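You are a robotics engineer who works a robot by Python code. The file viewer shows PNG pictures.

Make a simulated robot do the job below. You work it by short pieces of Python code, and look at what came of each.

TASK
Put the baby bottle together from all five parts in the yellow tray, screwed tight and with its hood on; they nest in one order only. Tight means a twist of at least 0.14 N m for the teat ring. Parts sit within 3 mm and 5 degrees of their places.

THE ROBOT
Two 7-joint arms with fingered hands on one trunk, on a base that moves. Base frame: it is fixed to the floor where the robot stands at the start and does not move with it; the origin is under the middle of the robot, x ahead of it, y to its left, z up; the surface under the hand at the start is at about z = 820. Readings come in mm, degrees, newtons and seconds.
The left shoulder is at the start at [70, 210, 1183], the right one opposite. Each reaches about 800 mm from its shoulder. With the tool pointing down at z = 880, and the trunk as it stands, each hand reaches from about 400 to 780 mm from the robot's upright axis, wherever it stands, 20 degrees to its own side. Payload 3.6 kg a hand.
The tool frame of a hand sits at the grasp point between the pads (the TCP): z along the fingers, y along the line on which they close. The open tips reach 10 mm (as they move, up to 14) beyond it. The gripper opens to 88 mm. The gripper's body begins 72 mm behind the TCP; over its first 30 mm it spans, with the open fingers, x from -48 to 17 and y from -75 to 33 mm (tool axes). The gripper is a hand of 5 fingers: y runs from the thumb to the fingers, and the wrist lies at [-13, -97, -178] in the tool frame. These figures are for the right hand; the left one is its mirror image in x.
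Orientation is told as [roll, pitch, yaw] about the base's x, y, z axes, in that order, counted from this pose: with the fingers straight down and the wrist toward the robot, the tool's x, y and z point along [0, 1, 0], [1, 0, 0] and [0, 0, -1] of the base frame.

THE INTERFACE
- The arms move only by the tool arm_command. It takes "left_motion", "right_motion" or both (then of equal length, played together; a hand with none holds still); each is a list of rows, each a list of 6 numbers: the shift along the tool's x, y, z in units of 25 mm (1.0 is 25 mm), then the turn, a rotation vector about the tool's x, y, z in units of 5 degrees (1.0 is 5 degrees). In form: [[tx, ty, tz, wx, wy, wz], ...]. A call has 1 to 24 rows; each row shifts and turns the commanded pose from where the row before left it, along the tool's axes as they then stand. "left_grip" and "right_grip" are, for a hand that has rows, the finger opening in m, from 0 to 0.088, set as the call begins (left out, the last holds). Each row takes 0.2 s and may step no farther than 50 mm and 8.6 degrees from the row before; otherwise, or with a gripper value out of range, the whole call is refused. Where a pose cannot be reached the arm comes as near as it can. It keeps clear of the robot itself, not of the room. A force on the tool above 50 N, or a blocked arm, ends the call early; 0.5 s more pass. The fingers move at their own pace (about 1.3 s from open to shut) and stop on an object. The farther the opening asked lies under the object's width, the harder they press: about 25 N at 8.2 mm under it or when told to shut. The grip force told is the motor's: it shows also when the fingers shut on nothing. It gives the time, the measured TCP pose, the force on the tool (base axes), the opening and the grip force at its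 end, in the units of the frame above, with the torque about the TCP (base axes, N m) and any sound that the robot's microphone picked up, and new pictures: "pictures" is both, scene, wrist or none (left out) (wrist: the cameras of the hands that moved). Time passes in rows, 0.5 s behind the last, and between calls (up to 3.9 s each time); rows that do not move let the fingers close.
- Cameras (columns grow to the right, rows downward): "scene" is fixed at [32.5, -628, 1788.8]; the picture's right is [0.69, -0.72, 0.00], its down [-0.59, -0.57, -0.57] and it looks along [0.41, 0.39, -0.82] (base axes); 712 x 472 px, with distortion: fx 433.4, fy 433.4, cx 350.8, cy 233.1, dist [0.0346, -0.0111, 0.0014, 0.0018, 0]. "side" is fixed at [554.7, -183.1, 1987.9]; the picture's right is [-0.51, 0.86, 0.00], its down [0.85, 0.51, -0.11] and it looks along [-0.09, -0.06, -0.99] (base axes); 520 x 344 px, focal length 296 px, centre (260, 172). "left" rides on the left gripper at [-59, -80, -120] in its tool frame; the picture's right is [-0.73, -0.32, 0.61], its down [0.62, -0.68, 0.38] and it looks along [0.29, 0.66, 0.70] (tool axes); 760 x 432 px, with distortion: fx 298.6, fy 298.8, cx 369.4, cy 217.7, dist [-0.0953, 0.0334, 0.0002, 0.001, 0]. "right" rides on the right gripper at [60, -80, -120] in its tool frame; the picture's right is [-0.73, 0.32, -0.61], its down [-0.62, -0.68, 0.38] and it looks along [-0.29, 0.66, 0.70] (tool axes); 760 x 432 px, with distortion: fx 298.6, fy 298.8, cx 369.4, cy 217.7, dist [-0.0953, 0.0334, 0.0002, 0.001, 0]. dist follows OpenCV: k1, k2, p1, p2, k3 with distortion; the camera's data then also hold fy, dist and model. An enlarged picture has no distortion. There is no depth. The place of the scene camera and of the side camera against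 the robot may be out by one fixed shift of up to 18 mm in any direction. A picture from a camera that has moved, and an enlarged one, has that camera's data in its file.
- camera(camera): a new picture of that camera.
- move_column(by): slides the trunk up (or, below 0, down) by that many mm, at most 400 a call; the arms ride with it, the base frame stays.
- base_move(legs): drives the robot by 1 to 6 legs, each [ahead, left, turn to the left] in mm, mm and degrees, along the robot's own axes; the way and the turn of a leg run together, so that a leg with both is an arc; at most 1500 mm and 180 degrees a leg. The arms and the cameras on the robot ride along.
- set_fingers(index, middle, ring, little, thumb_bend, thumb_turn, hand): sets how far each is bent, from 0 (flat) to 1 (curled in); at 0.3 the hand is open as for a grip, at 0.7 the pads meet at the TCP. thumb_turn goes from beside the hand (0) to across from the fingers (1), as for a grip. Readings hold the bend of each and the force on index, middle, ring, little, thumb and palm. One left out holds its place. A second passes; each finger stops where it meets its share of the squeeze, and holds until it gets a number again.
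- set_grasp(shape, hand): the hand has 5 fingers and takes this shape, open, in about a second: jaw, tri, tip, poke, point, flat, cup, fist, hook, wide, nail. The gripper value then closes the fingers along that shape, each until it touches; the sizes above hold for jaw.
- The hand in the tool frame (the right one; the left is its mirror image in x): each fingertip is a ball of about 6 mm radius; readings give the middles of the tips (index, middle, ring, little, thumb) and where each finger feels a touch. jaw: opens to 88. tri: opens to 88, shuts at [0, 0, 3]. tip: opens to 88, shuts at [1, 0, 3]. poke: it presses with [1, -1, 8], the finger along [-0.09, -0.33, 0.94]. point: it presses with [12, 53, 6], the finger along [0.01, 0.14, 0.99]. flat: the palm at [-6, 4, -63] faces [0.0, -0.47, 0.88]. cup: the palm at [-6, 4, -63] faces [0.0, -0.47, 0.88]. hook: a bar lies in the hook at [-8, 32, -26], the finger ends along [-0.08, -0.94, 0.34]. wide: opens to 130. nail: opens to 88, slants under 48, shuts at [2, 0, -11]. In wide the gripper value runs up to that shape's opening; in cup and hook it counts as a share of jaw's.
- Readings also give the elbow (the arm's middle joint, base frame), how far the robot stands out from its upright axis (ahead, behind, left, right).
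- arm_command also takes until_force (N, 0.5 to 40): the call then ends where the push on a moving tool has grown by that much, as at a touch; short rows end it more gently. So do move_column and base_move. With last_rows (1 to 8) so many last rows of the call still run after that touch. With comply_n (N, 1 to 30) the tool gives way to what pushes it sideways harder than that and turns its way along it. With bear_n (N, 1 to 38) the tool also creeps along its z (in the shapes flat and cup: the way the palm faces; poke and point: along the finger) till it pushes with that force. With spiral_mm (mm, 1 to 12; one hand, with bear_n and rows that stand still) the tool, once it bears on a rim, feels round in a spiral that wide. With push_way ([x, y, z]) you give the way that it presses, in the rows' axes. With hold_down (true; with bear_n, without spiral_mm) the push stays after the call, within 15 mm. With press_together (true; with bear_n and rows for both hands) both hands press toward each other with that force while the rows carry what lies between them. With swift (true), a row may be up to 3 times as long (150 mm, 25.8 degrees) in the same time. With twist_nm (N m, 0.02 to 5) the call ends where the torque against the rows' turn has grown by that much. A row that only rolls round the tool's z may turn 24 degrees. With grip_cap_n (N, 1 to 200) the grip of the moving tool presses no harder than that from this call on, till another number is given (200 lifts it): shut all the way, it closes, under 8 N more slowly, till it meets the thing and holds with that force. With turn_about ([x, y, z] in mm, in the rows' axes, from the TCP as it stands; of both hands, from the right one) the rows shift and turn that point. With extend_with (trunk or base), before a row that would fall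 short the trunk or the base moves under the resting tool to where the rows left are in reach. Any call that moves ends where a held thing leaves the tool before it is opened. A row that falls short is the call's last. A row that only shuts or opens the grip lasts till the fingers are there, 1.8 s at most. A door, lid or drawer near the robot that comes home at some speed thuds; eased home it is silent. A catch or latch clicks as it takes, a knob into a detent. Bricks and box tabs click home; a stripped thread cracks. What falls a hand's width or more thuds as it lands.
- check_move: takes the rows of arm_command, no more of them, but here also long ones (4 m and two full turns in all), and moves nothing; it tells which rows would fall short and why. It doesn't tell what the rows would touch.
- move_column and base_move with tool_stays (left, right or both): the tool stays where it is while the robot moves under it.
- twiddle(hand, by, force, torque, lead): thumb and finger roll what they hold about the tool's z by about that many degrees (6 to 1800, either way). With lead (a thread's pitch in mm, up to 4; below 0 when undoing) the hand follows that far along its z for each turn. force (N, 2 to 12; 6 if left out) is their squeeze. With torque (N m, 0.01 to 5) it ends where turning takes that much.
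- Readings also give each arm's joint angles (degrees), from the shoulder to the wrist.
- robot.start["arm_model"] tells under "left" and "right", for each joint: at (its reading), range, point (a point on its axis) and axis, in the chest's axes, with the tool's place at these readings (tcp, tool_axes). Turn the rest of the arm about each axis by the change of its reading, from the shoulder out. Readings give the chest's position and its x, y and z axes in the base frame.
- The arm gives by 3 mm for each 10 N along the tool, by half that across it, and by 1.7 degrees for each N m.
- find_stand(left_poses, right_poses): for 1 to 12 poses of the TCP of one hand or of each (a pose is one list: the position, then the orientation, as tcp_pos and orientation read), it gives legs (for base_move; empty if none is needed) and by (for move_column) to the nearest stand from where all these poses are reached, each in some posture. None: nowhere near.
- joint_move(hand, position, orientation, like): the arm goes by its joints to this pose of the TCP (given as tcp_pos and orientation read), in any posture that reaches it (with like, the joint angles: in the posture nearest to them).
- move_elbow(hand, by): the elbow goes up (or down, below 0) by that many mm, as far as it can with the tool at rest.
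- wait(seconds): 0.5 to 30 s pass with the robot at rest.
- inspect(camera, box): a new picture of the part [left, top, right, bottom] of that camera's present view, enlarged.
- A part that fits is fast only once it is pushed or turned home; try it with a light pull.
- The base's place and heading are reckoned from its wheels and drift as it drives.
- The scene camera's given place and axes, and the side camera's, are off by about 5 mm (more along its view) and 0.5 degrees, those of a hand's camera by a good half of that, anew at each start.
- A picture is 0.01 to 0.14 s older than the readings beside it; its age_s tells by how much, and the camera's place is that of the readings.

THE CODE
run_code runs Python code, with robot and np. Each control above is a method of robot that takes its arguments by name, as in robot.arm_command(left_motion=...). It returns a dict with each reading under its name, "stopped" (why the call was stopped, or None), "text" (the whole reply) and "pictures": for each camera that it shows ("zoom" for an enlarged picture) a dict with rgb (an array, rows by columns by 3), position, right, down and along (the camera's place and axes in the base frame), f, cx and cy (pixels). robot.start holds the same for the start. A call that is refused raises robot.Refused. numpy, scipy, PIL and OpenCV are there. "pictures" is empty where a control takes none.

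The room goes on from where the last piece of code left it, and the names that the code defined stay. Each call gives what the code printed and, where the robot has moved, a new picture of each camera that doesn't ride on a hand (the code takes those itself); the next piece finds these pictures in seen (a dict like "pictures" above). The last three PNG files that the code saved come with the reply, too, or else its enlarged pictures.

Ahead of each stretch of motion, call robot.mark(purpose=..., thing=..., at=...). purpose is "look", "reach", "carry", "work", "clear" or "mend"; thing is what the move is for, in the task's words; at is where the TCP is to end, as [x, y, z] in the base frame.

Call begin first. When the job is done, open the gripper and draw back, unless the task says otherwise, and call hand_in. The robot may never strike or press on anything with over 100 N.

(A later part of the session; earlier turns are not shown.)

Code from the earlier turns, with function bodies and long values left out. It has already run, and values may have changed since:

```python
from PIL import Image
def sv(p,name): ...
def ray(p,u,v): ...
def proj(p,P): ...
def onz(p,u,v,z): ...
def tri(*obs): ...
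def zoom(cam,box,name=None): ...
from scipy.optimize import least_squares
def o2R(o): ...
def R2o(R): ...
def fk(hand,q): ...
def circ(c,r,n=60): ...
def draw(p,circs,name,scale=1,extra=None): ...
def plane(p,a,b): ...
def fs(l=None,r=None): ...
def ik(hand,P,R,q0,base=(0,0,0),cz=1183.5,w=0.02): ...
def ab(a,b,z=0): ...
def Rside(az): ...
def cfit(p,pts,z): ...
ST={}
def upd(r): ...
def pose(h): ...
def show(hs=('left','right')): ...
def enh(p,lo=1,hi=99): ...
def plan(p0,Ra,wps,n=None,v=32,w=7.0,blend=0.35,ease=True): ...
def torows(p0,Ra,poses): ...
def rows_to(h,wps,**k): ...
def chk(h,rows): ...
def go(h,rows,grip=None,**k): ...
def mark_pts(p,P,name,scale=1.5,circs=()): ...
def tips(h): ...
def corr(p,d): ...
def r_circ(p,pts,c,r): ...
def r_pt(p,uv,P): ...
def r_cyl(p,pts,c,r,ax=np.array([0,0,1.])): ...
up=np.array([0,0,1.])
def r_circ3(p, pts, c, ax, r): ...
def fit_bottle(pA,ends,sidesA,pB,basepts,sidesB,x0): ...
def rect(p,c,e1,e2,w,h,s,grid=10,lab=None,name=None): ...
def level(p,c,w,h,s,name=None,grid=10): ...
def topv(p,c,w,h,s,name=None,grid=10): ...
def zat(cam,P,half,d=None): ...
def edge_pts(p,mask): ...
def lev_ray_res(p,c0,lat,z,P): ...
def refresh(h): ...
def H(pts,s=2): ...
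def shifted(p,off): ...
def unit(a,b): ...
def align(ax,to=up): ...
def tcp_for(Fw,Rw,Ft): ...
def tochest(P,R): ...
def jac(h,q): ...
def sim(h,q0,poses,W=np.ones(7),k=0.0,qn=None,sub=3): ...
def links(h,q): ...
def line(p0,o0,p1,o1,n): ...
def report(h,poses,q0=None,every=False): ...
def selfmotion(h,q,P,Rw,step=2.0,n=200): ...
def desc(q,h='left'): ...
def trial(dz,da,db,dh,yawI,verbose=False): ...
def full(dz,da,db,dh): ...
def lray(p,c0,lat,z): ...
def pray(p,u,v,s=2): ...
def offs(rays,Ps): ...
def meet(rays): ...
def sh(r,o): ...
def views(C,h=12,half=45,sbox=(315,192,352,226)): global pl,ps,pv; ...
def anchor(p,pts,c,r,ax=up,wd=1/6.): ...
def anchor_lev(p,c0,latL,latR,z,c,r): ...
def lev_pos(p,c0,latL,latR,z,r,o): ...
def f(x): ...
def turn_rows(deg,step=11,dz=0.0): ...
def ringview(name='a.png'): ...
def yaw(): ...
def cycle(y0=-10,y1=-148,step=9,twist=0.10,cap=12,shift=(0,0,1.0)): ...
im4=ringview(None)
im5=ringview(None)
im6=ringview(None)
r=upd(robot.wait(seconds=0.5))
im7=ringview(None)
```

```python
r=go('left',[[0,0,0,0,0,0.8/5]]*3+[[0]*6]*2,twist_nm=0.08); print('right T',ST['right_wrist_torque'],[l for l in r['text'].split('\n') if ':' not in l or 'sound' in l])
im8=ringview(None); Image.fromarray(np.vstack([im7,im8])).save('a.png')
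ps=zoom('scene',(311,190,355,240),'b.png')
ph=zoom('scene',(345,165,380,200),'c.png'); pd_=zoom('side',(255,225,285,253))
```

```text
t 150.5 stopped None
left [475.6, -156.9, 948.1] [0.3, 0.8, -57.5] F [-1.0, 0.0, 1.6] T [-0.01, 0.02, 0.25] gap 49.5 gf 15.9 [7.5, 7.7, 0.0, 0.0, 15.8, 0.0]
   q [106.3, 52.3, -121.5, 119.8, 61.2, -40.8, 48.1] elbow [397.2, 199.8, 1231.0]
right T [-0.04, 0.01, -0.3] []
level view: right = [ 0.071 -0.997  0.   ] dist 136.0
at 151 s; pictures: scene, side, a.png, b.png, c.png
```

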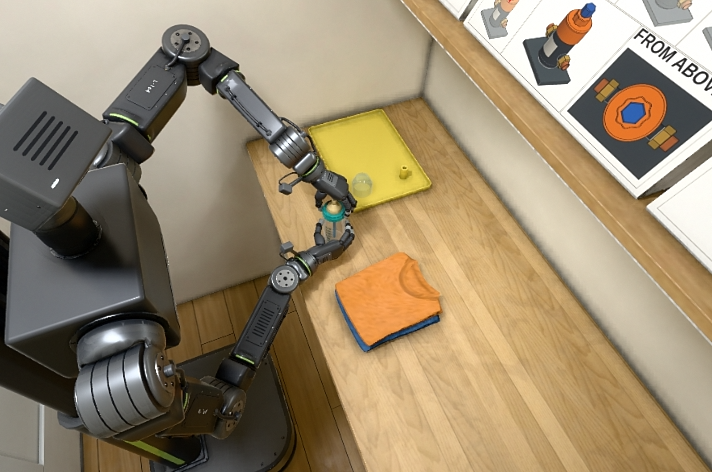

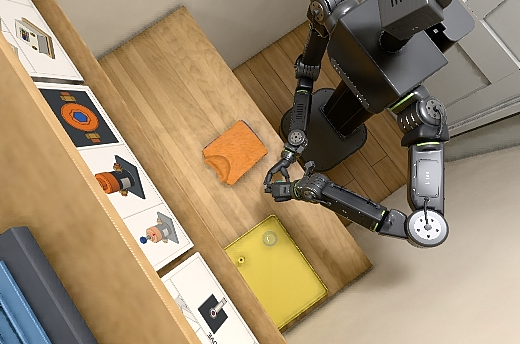

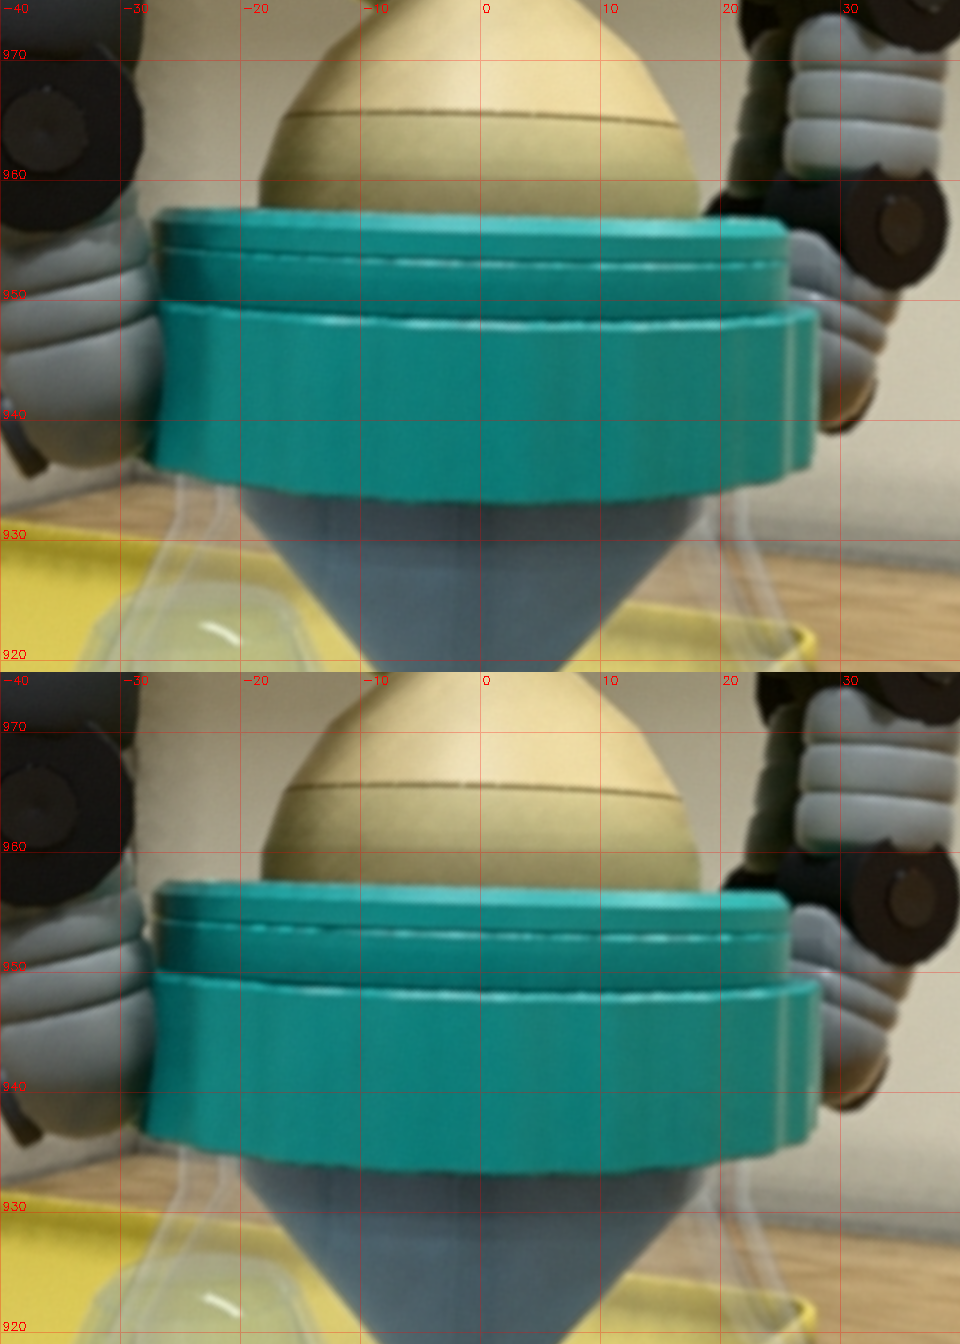

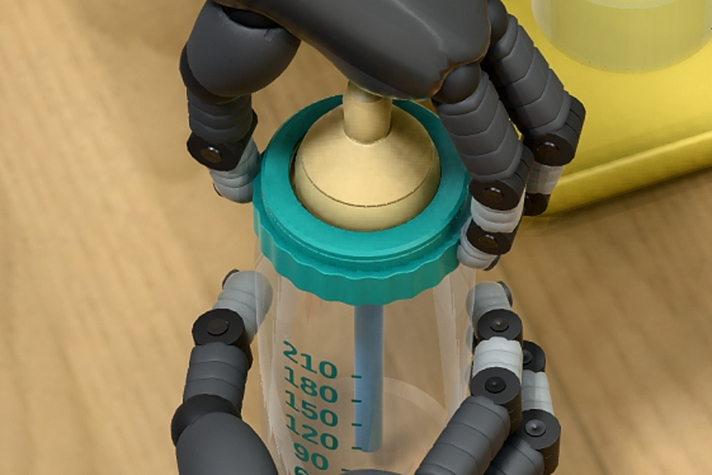

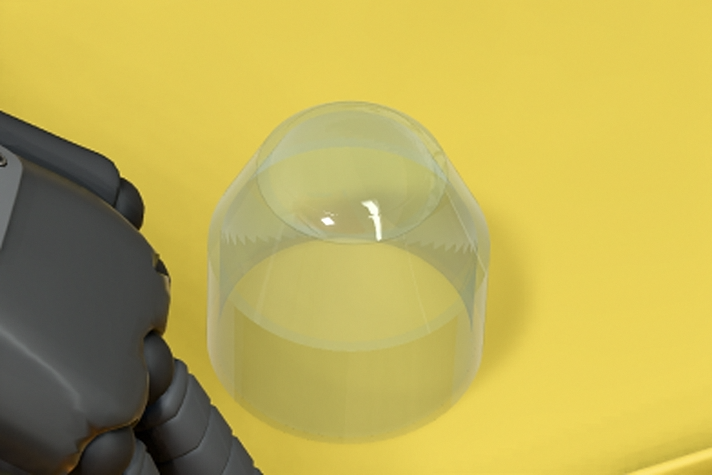

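```python
hc=cfit(shifted(ph,np.array([-0.4,-7,-5])),[(208,355),(230,405),(280,433),(345,443),(410,430),(460,400),(482,355)],821.5); print(hc)
Hd=np.array([hc[0][0],hc[0][1],847.]); Rh=o2R([0,0,-58])
p,R=pose('left')
robot.mark(purpose='clear',thing='teat ring',at=(p+up*62).tolist())
poses=[(p,R)]+plan(p,R,[(p+up*68,R),(Hd+up*150+(p-Hd)*[.35,.35,0],Rh),(Hd+up*52,Rh)],v=24,blend=.42); report('left',poses)
print(np.array([q for q,_ in poses]).round().tolist())
rows=torows(p,R,poses); rows[0]=[0]*6; chk('left',rows)
```

```text
(array([648.6, -90. ,  30.1]), 0.51)
elbow max b 359.0 wrist max b 248.0 elbow end z 1182.0 min margin [ 55.  73.  26.  24.  57.  36. 124.] q end [  92.   50. -114.   76.  107.  -32.  -15.]
[[476.0, -157.0, 948.0], [476.0, -157.0, 956.0], [476.0, -157.0, 972.0], [476.0, -157.0, 995.0], [484.0, -154.0, 1009.0], [500.0, -147.0, 1012.0], [522.0, -139.0, 1008.0], [544.0, -131.0, 1005.0], [564.0, -123.0, 999.0], [582.0, -116.0, 989.0], [598.0, -109.0, 976.0], [612.0, -104.0, 958.0], [624.0, -100.0, 939.0], [636.0, -95.0, 919.0], [645.0, -92.0, 905.0], [649.0, -90.0, 899.0]]
16 rows, max step 23.6 0.2
every row is in reach
left fingertips at the last pose, as now bent (base frame): [[659.0, -121.0, 895.0], [672.0, -114.0, 896.0], [665.0, -77.0, 954.0], [673.0, -71.0, 959.0], [632.0, -63.0, 896.0]]
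at 151 s; pictures: scene, side
```

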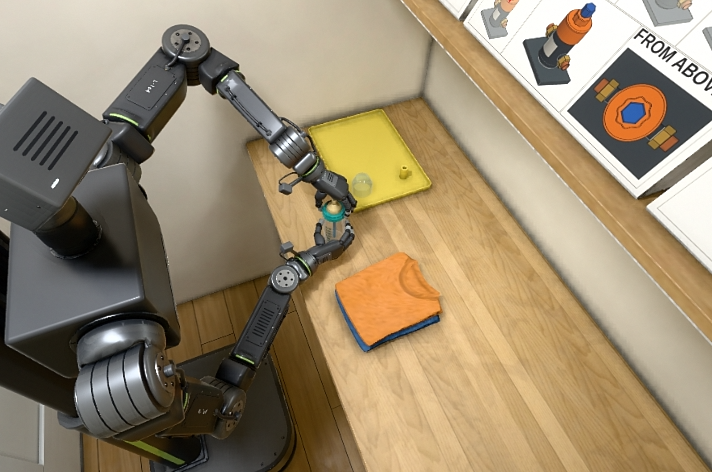

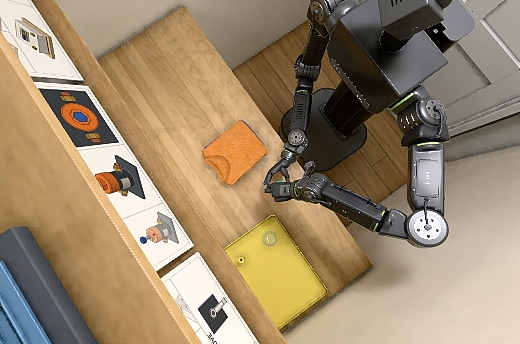

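```python
robot.mark(purpose='reach',thing='hood',at=Hd.tolist())
r=go('left',rows,grip=0.086); print('right T',ST['right_wrist_torque'])
r=upd(robot.set_grasp(shape='jaw',hand='left')); show(('left',)); print(ST['left_fingertips'])
ringview('a.png')
ps=zoom('scene',[337,152,388,200]); Image.fromarray(ps['rgb']).resize((1424,950),Image.BICUBIC).save('b.png')
pl=zat('left',Hd+up*20,65); Image.fromarray(pl['rgb']).resize((1520,864),Image.BICUBIC).save('c.png')
```

```text
t 155.3 stopped None
left [648.5, -91.2, 899.4] [0.1, -0.1, -58.8] F [0.4, -0.1, 0.8] T [-0.04, 0.03, -0.03] gap 86.7 gf 0.1 [0.0, 0.0, 0.1, 0.0, 0.0, 0.0]
   q [92.8, 49.9, -115.1, 77.0, 107.8, -31.7, -16.5] elbow [407.4, 186.5, 1184.5]
right T [-0.05, -0.01, 0.02]
t 156.2 stopped None
left [648.5, -90.9, 899.5] [0.1, 0.0, -58.8] F [0.3, 0.2, -0.2] T [0.0, 0.02, -0.04] gap 88.2 gf 0.1 [0.0, 0.0, 0.0, 0.0, 0.0, 0.0]
   q [92.8, 49.9, -115.1, 77.0, 107.7, -31.7, -16.4] elbow [407.4, 186.5, 1184.5]
[[-6.4, 48.6, 2.4], [8.5, 49.8, 4.3], [23.5, 42.2, 2.0], [36.6, 40.1, -11.7], [0.2, -50.3, 0.7]]
level view: right = [ 0.072 -0.997  0.   ] dist 138.0
at 156 s; pictures: scene, side, a.png, b.png, c.png
```

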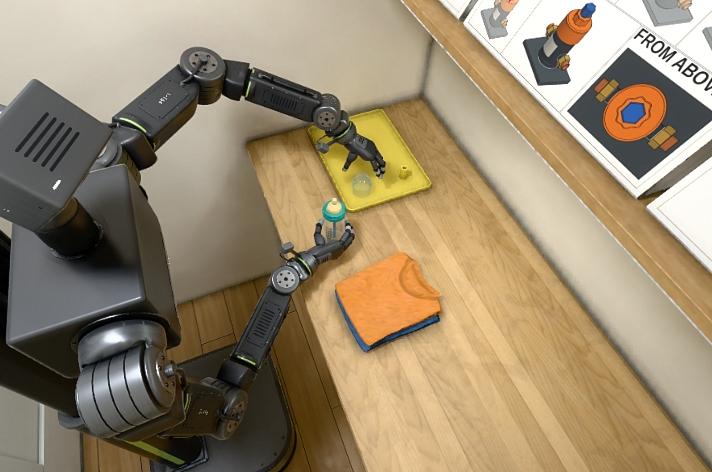

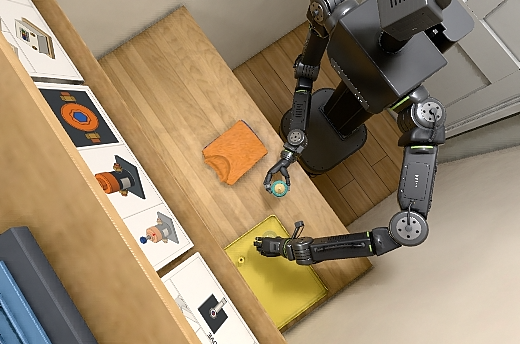

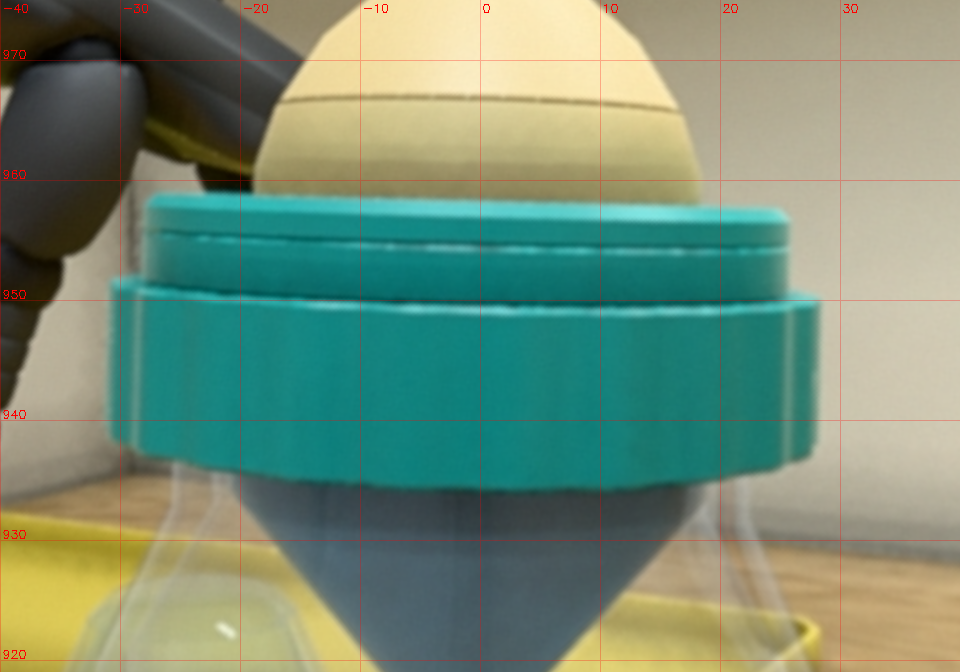

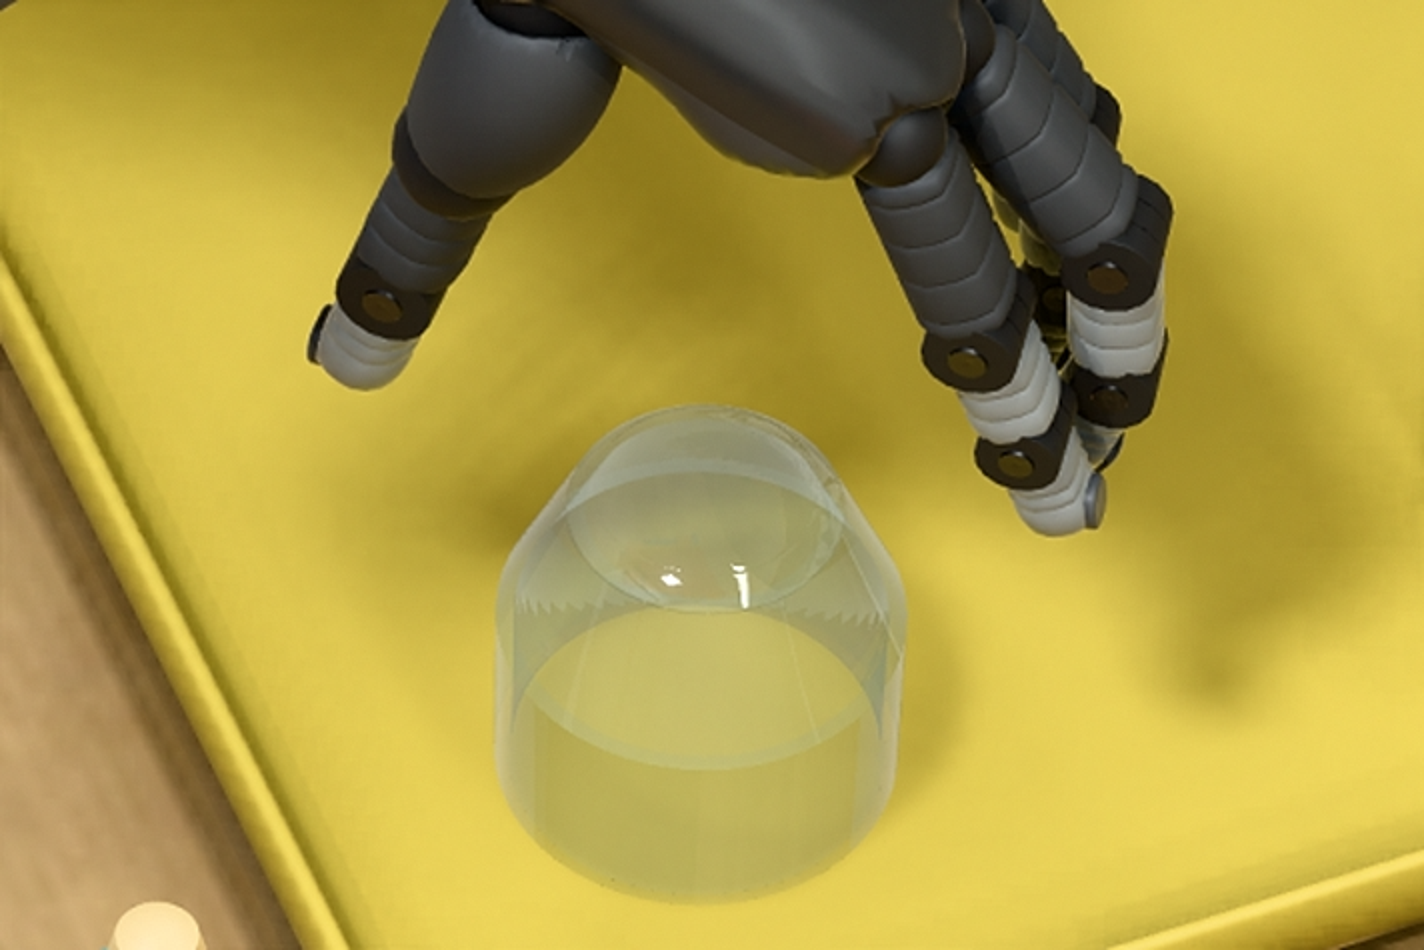

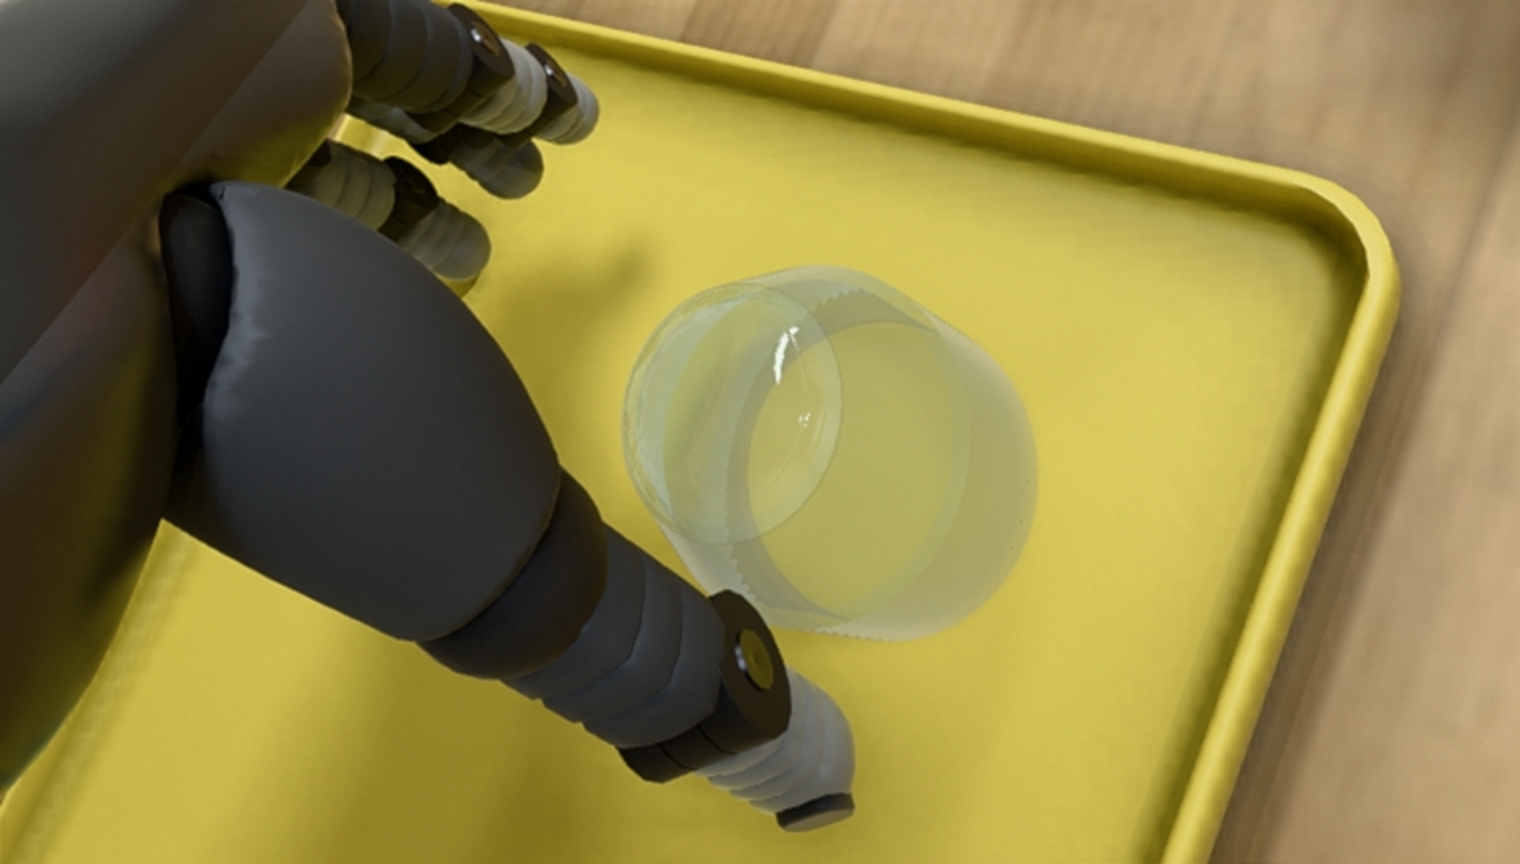

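```python
T=tips('left')
oL=offs([pray(pl,568,114),pray(pl,511,168)],T[:2])
oSs=offs([pray(ps,1054,493),pray(ps,364,345)],T[[0,4]]); print(oL.round(1),oSs.round(1))
bl=H([(975,343),(1020,400),(1038,480),(1022,560),(975,615),(900,641)]); tl=H([(843,400),(825,330),(770,285),(830,465),(785,522),(720,544)])
bs=H([(495,760),(520,830),(590,882),(700,906),(800,885),(870,830),(897,765)]); ts=H([(567,510),(600,570),(660,604),(705,611),(770,598),(825,555),(841,510)])
def f(x):
    a=shifted(pl,oL); b=shifted(ps,oSs); B=np.r_[x[:2],x[2]]; Tp=np.r_[x[:2],x[3]]
    return np.r_[r_circ3(a,bl,B,up,x[4]),r_circ3(b,bs,B,up,x[4]),r_circ3(a,tl,Tp,up,x[5]),r_circ3(b,ts,Tp,up,x[5]),(x[2]-821.5)/2]
s=least_squares(f,[648,-90,821.5,875,29,19.5]); print(s.x.round(1),s.fun.round(1)); HX=s.x.copy()
```

```text
[-0.  -0.5  0.3] [-0.6 -5.6 -3.9]
[647.  -91.7 823.7 878.4  27.6  18.8] [-0.1  1.2  2.   1.5  1.1  0.2 -2.9 -2.3 -0.9 -0.2  0.  -0.1 -0.9  0.5
  0.2 -0.3  0.6  0.6  0.5 -1.6 -0.8 -0.6 -0.5 -0.   0.5  0.4  1.1]
at 156 s; pictures: none, as the robot has not moved
```

```python
p,R=pose('left'); Rh=o2R([0,0,-58.8])
Gh=np.array([647,-91.4,848.])-3*Rh[:,0]
robot.mark(purpose='reach',thing='hood',at=Gh.tolist())
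poses=plan(p,R,[(Gh+up*32,Rh),(Gh,Rh)],n=7)
r=go('left',torows(p,R,poses),grip=0.078)
pl0=zat('left',Hd,55)
r=go('left',[[0]*6]*3,grip=0.0,grip_cap_n=14); print(ST['left_fingertips'],ST.get('left_touch'))
ps=zoom('scene',[337,160,388,202],'a.png')
pl=zat('left',Hd,55); Image.fromarray(np.vstack([pl0['rgb'],pl['rgb']])).save('b.png')
pv=zat('right',Hd+up*5,55); level(pv,Hd+up*5,100,80,10,'c.png')
```

```text
t 158.2 stopped None
left [645.4, -92.9, 848.4] [0.1, 0.0, -58.8] F [-0.1, 0.1, 0.0] T [0.01, 0.01, 0.03] gap 80.6 gf 0.0 [0.0, 0.0, 0.0, 0.0, 0.0, 0.0]
   q [85.2, 47.6, -113.5, 73.1, 107.5, -27.1, -19.0] elbow [410.2, 171.8, 1156.1]
t 160.4 stopped None
left [645.4, -92.8, 848.4] [0.1, 0.0, -58.8] F [0.3, 0.5, 0.4] T [-0.01, -0.03, 0.0] gap 56.9 gf 6.5 [0.9, 0.0, 0.0, 0.1, 0.8, 0.0]
   q [85.3, 47.6, -113.5, 73.1, 107.5, -27.1, -19.0] elbow [410.2, 171.8, 1156.1]
[[-4.9, 25.8, 3.3], [9.3, 31.8, 3.2], [23.2, 25.1, 0.2], [36.2, 34.9, -10.3], [0.2, -41.3, 1.4]] [[-2.7, 22.1, 2.8], None, None, None, [-0.2, -34.2, 0.3]]
level view: right = [ 0.24  -0.971  0.   ] dist 338.0
at 160 s; pictures: scene, side, a.png, b.png, c.png
```

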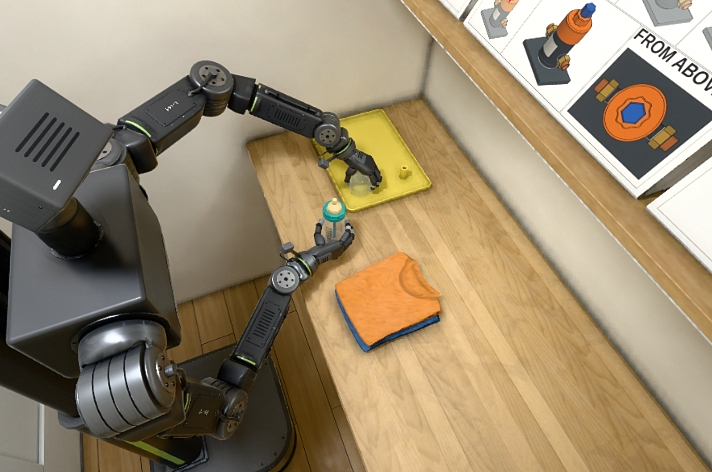

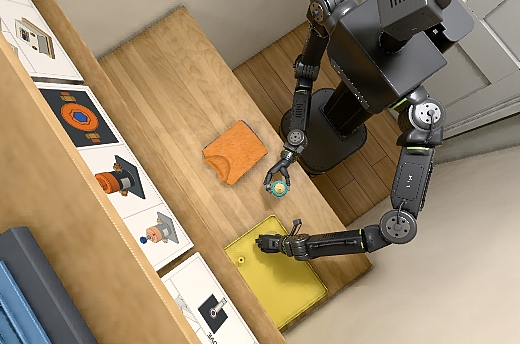

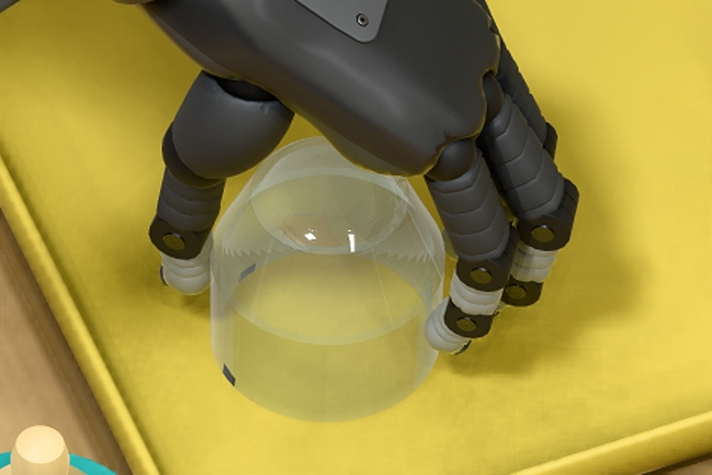

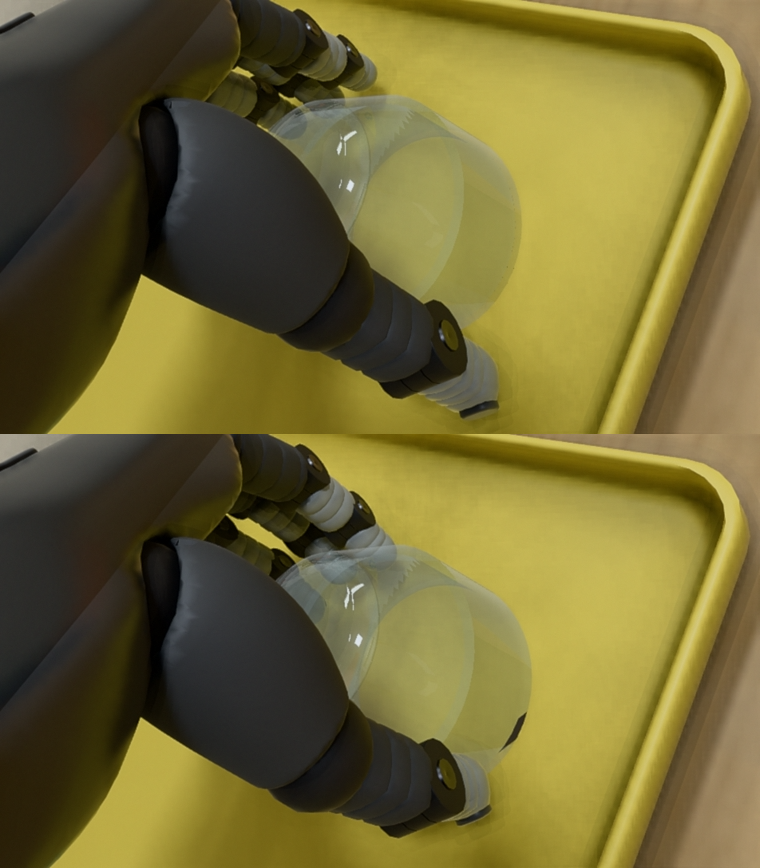

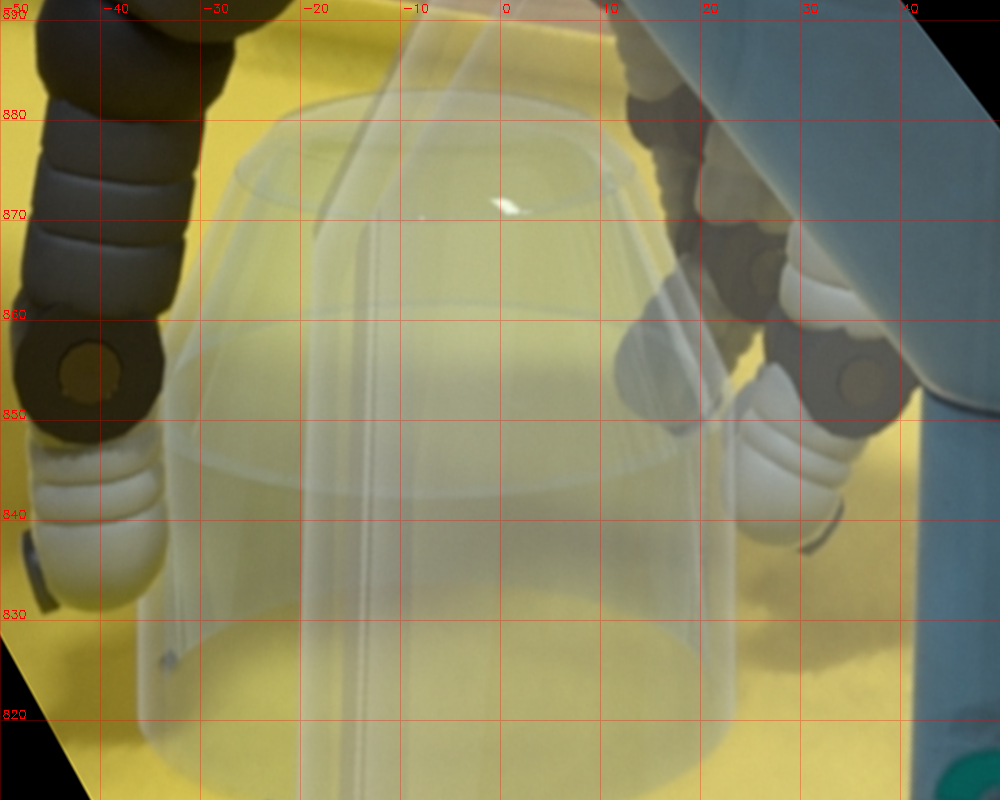

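```python
r=upd(robot.wait(seconds=1.0)); show(('left',)); print(ST['left_fingertips'],ST.get('left_touch'))
pv=zat('right',Hd+up*5,55); level(pv,Hd+up*5,100,80,10,'c.png')
```

```text
t 161.4 stopped None
left [645.4, -92.8, 848.4] [0.1, 0.0, -58.8] F [-0.5, -0.7, 0.3] T [0.02, 0.02, 0.02] gap 51.4 gf 14.0 [7.8, 2.3, 1.9, 0.0, 12.5, 0.0]
   q [85.3, 47.6, -113.5, 73.1, 107.5, -27.1, -19.0] elbow [410.2, 171.8, 1156.1]
[[-5.5, 27.8, 2.5], [9.6, 28.6, 2.3], [23.0, 22.9, -0.4], [36.2, 32.1, -9.9], [-0.1, -36.1, 3.2]] [[-3.7, 23.5, 3.2], [9.3, 25.3, 2.6], [21.3, 20.5, -0.2], None, [0.2, -32.0, 2.9]]
level view: right = [ 0.24  -0.971  0.   ] dist 338.0
at 161 s; pictures: scene, side, c.png
```

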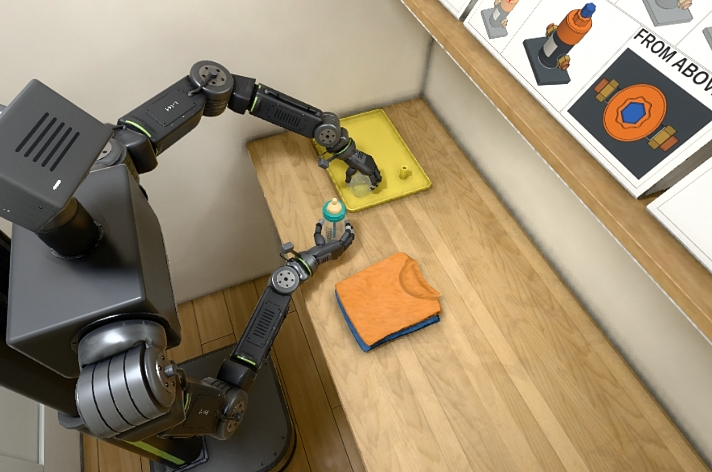

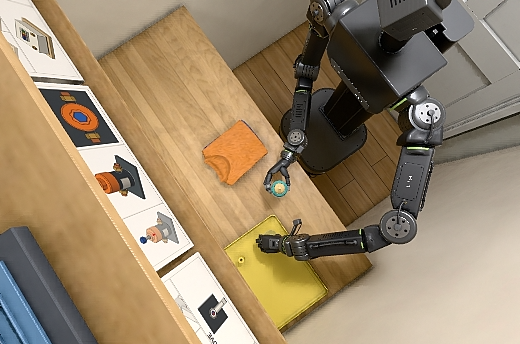

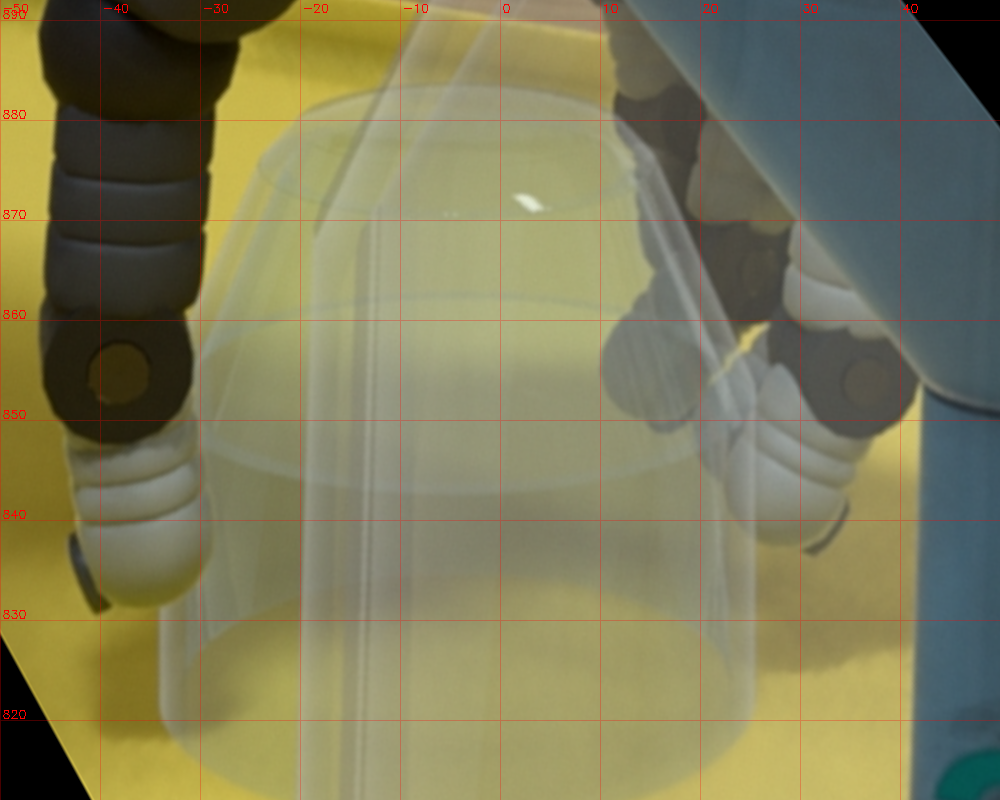

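```python
p,R=pose('left'); C=np.array([475.3,-156.6,950.]); Rb=o2R([0,0,-75])@np.eye(3); Rb=align(unit(0,0.0001),unit(0,-0.017))@Rb
Ht=np.array([4,-3.6,26.])   # middle of the hood's lower edge in the tool frame
pe=tcp_for(C+up*15,Rb,Ht)
poses=plan(p,R,[(p+up*110,R),(pe+up*54+(p-pe)*[.55,.55,0],o2R([0,0,-66])),(pe+up*56,Rb),(pe,Rb)],v=24,blend=.42); report('left',poses)
rows=torows(p,R,poses); chk('left',rows); print(np.array([q for q,_ in poses])[-10:].round().tolist())
robot.mark(purpose='carry',thing='hood',at=(pe-up*16).tolist())
r=go('left',rows); print(ST['left_fingertips'],ST.get('left_touch'))
views(C,20,58,(309,182,357,228))
```

```text
elbow max b 359.0 wrist max b 245.0 elbow end z 1241.0 min margin [ 55.  71.  30.  28.  57.  34. 154.] q end [ 110.   53. -117.  116.   89.  -40.   12.]
19 rows, max step 22.8 2.0
every row is in reach
left fingertips at the last pose, as now bent (base frame): [[475.0, -190.0, 987.0], [489.0, -188.0, 987.0], [500.0, -179.0, 990.0], [515.0, -184.0, 1000.0], [463.0, -128.0, 988.0]]
[[583.0, -118.0, 1026.0], [566.0, -124.0, 1037.0], [547.0, -132.0, 1043.0], [527.0, -140.0, 1046.0], [506.0, -148.0, 1046.0], [486.0, -156.0, 1045.0], [474.0, -161.0, 1035.0], [472.0, -162.0, 1014.0], [472.0, -162.0, 998.0], [472.0, -162.0, 991.0]]
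t 165.7 stopped None
left [472.8, -163.0, 990.5] [0.0, 1.0, -74.6] F [-0.2, 0.7, -0.3] T [0.01, -0.01, 0.02] gap 51.0 gf 13.9 [7.9, 2.5, 2.1, 0.0, 12.3, 0.1]
   q [109.2, 53.5, -117.1, 115.6, 87.9, -39.6, 12.4] elbow [390.7, 209.7, 1243.8]
[[-5.5, 27.8, 2.5], [9.6, 28.6, 2.3], [23.0, 22.9, -0.4], [36.2, 32.1, -9.9], [-0.1, -36.1, 3.2]] [[-3.8, 23.7, 3.0], [8.6, 25.5, 2.9], [20.8, 19.6, 0.2], None, [-0.2, -32.0, 2.7]]
level view: right = [ 0.075 -0.997  0.   ] dist 139.0
at 166 s; pictures: scene, side, a.png, b.png, c.png
```

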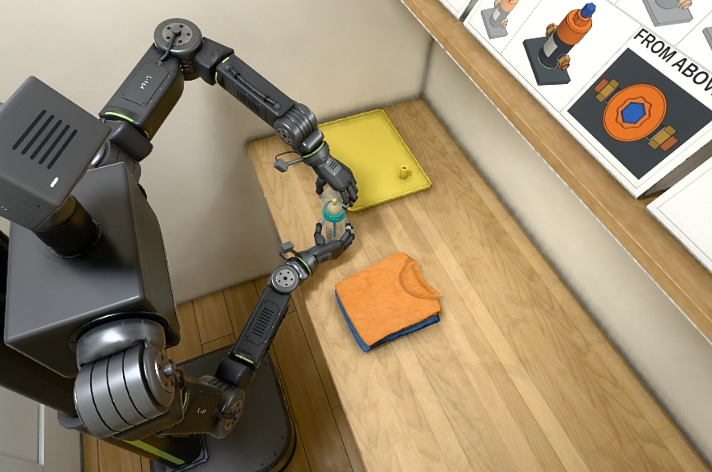

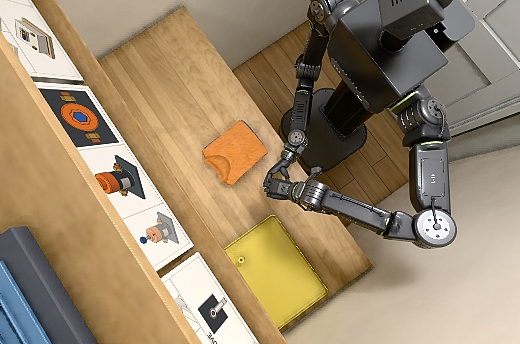

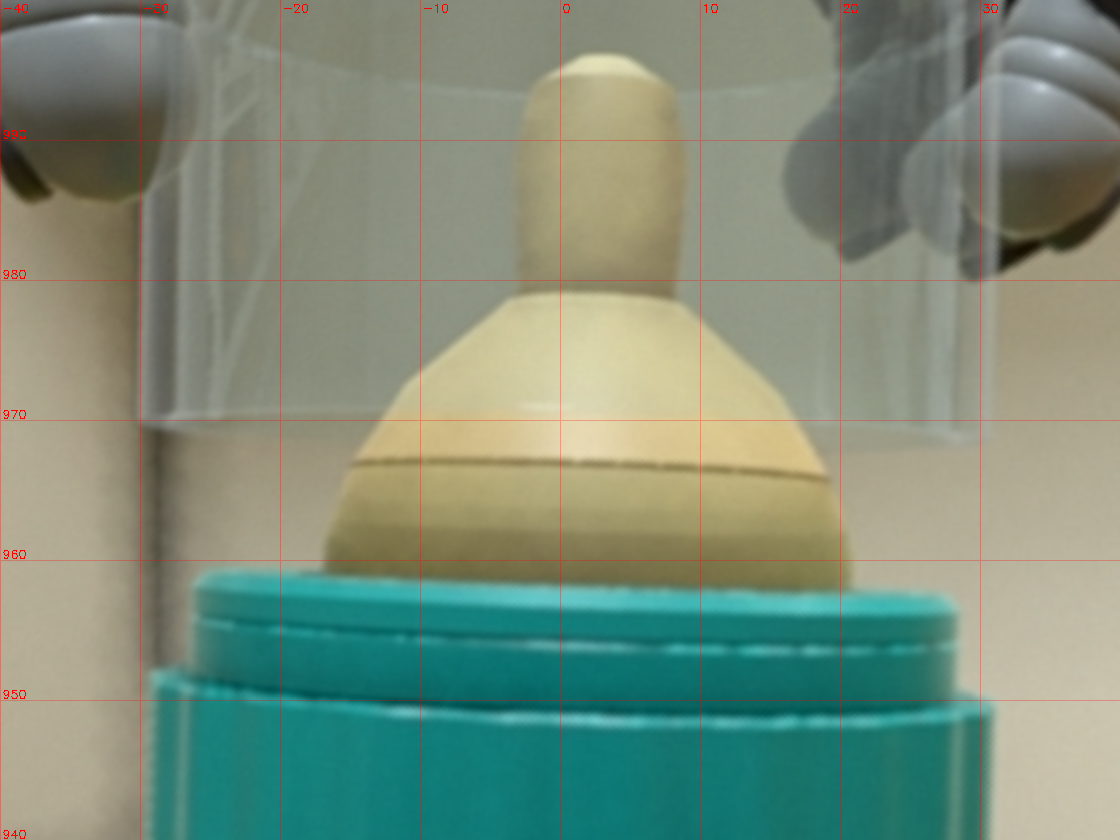

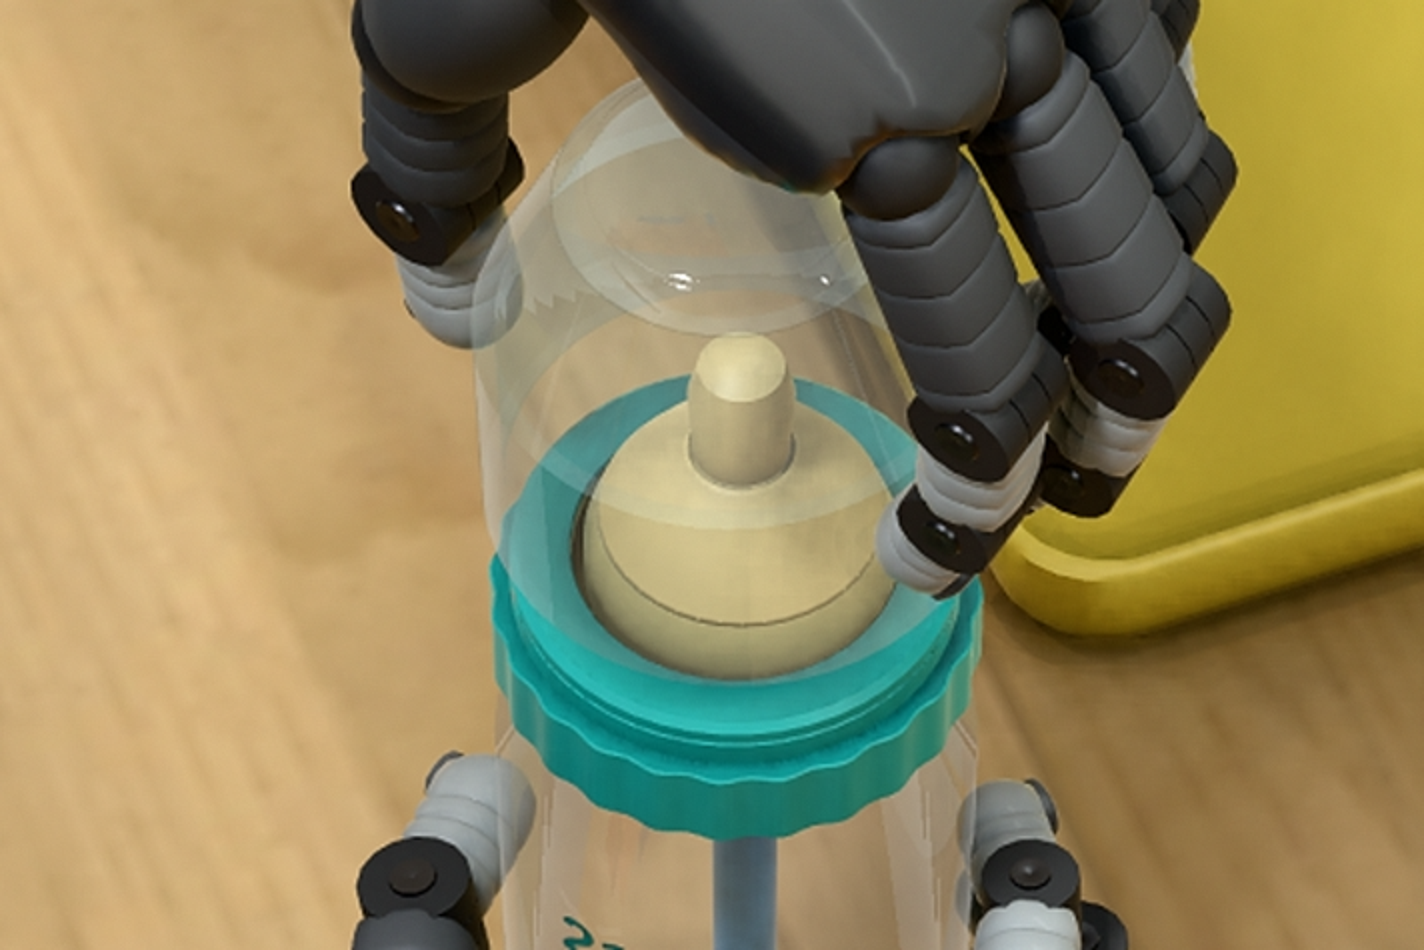

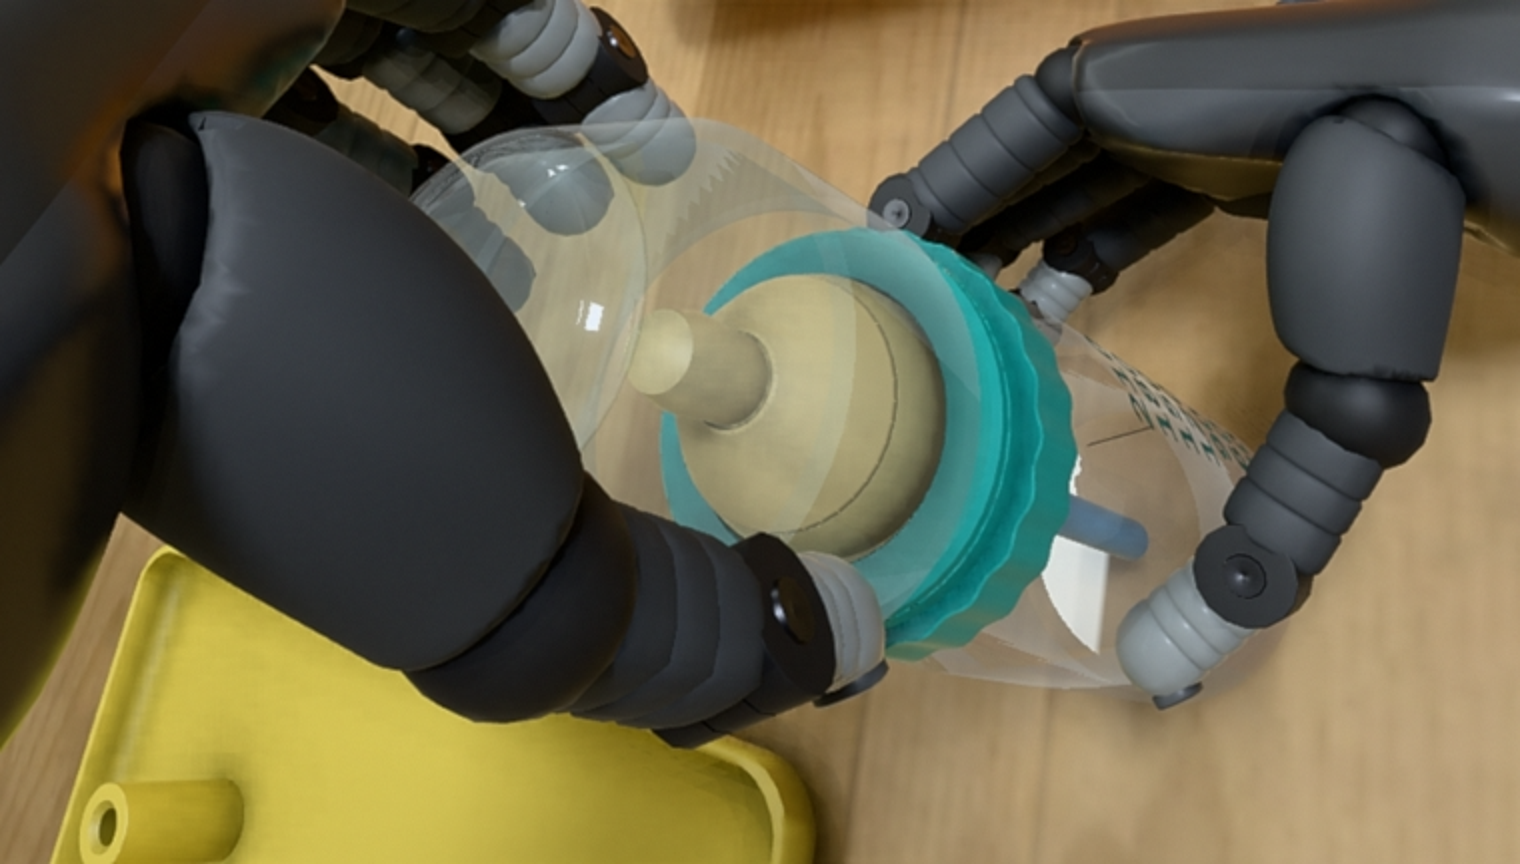

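```python
Cr=np.array([475.3,-156.6,957.]); axr=unit(0,-0.026)
pS,o1,e1=anchor(ps,H([(571,540),(585,600),(640,655),(740,681),(830,660),(885,607),(590,478)]),Cr,19.1,axr,wd=1/3.)
pL_,o2,e2=anchor(pl,H([(945,410),(935,345),(890,290),(930,485),(885,540),(855,558)]),Cr,19.1,axr,wd=1/2.)
oV=anchor_lev(pv,C,-26.3,28.4,956.0,Cr-up*2,26.2); print(o1,e1,o2,e2,oV.round(1))
hbS=H([(492,535),(520,600),(570,652),(650,690),(730,698),(820,683),(890,640),(925,600)])
htS=H([(552,205),(570,265),(630,318),(710,335),(790,322),(850,285),(570,140)])
hbL=H([(925,252),(965,320),(979,400),(970,480),(935,560),(895,610)])
htL=H([(578,133),(625,190),(647,270),(635,350),(595,430)])
def f(x):
    B=x[:3]; ax=unit(*x[3:5]); rb,rt,h=x[5:]
    e=lev_pos(pv,C,-30.1,31.1,969.0,rb,oV)-B; e2=lev_pos(pv,C,-29.6,31.5,990,rb,oV)-(B+ax*20)
    return np.r_[r_circ3(pS,hbS,B,ax,rb)*2,r_circ3(pS,htS,B+ax*h,ax,rt)*2,r_circ3(pL_,hbL,B,ax,rb),r_circ3(pL_,htL,B+ax*h,ax,rt),e*[.7,6,4],e2[1]*6,(h-53)/2]
s=least_squares(f,np.r_[Cr+up*10,0,0,29.2,19.3,53],x_scale=[1,1,1,.01,.01,1,1,1]); print(s.x.round(3).tolist(),s.fun.round(1)); print('offset',(s.x[:3]-Cr).round(1)); HB=s.x.copy()
```

```text
[ 2.9 -4.1 -5.8] [-0.1  0.1  0.2 -0.1 -0.5 -0.4 -0.8] [ 1.   4.3 -0.4] [ 0.2 -0.1  0.1 -0.2  0.1  0.1] [ 3.2  1.2 -1.1]
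[475.579, -156.228, 967.474, -0.015, -0.013, 28.921, 18.564, 52.035] [ 1.2  0.2 -1.  -1.8 -1.5 -1.4  0.6  2.4  0.6  0.9  0.4  0.4  0.  -0.4
 -0.8  1.5  1.2  1.   0.6  0.2 -0.4  0.3  0.3 -0.7 -1.1 -1.3 -1.1  0.4
  0.6 -0.5 -0.5]
offset [ 0.3  0.4 10.5]
at 166 s; pictures: none, as the robot has not moved
```

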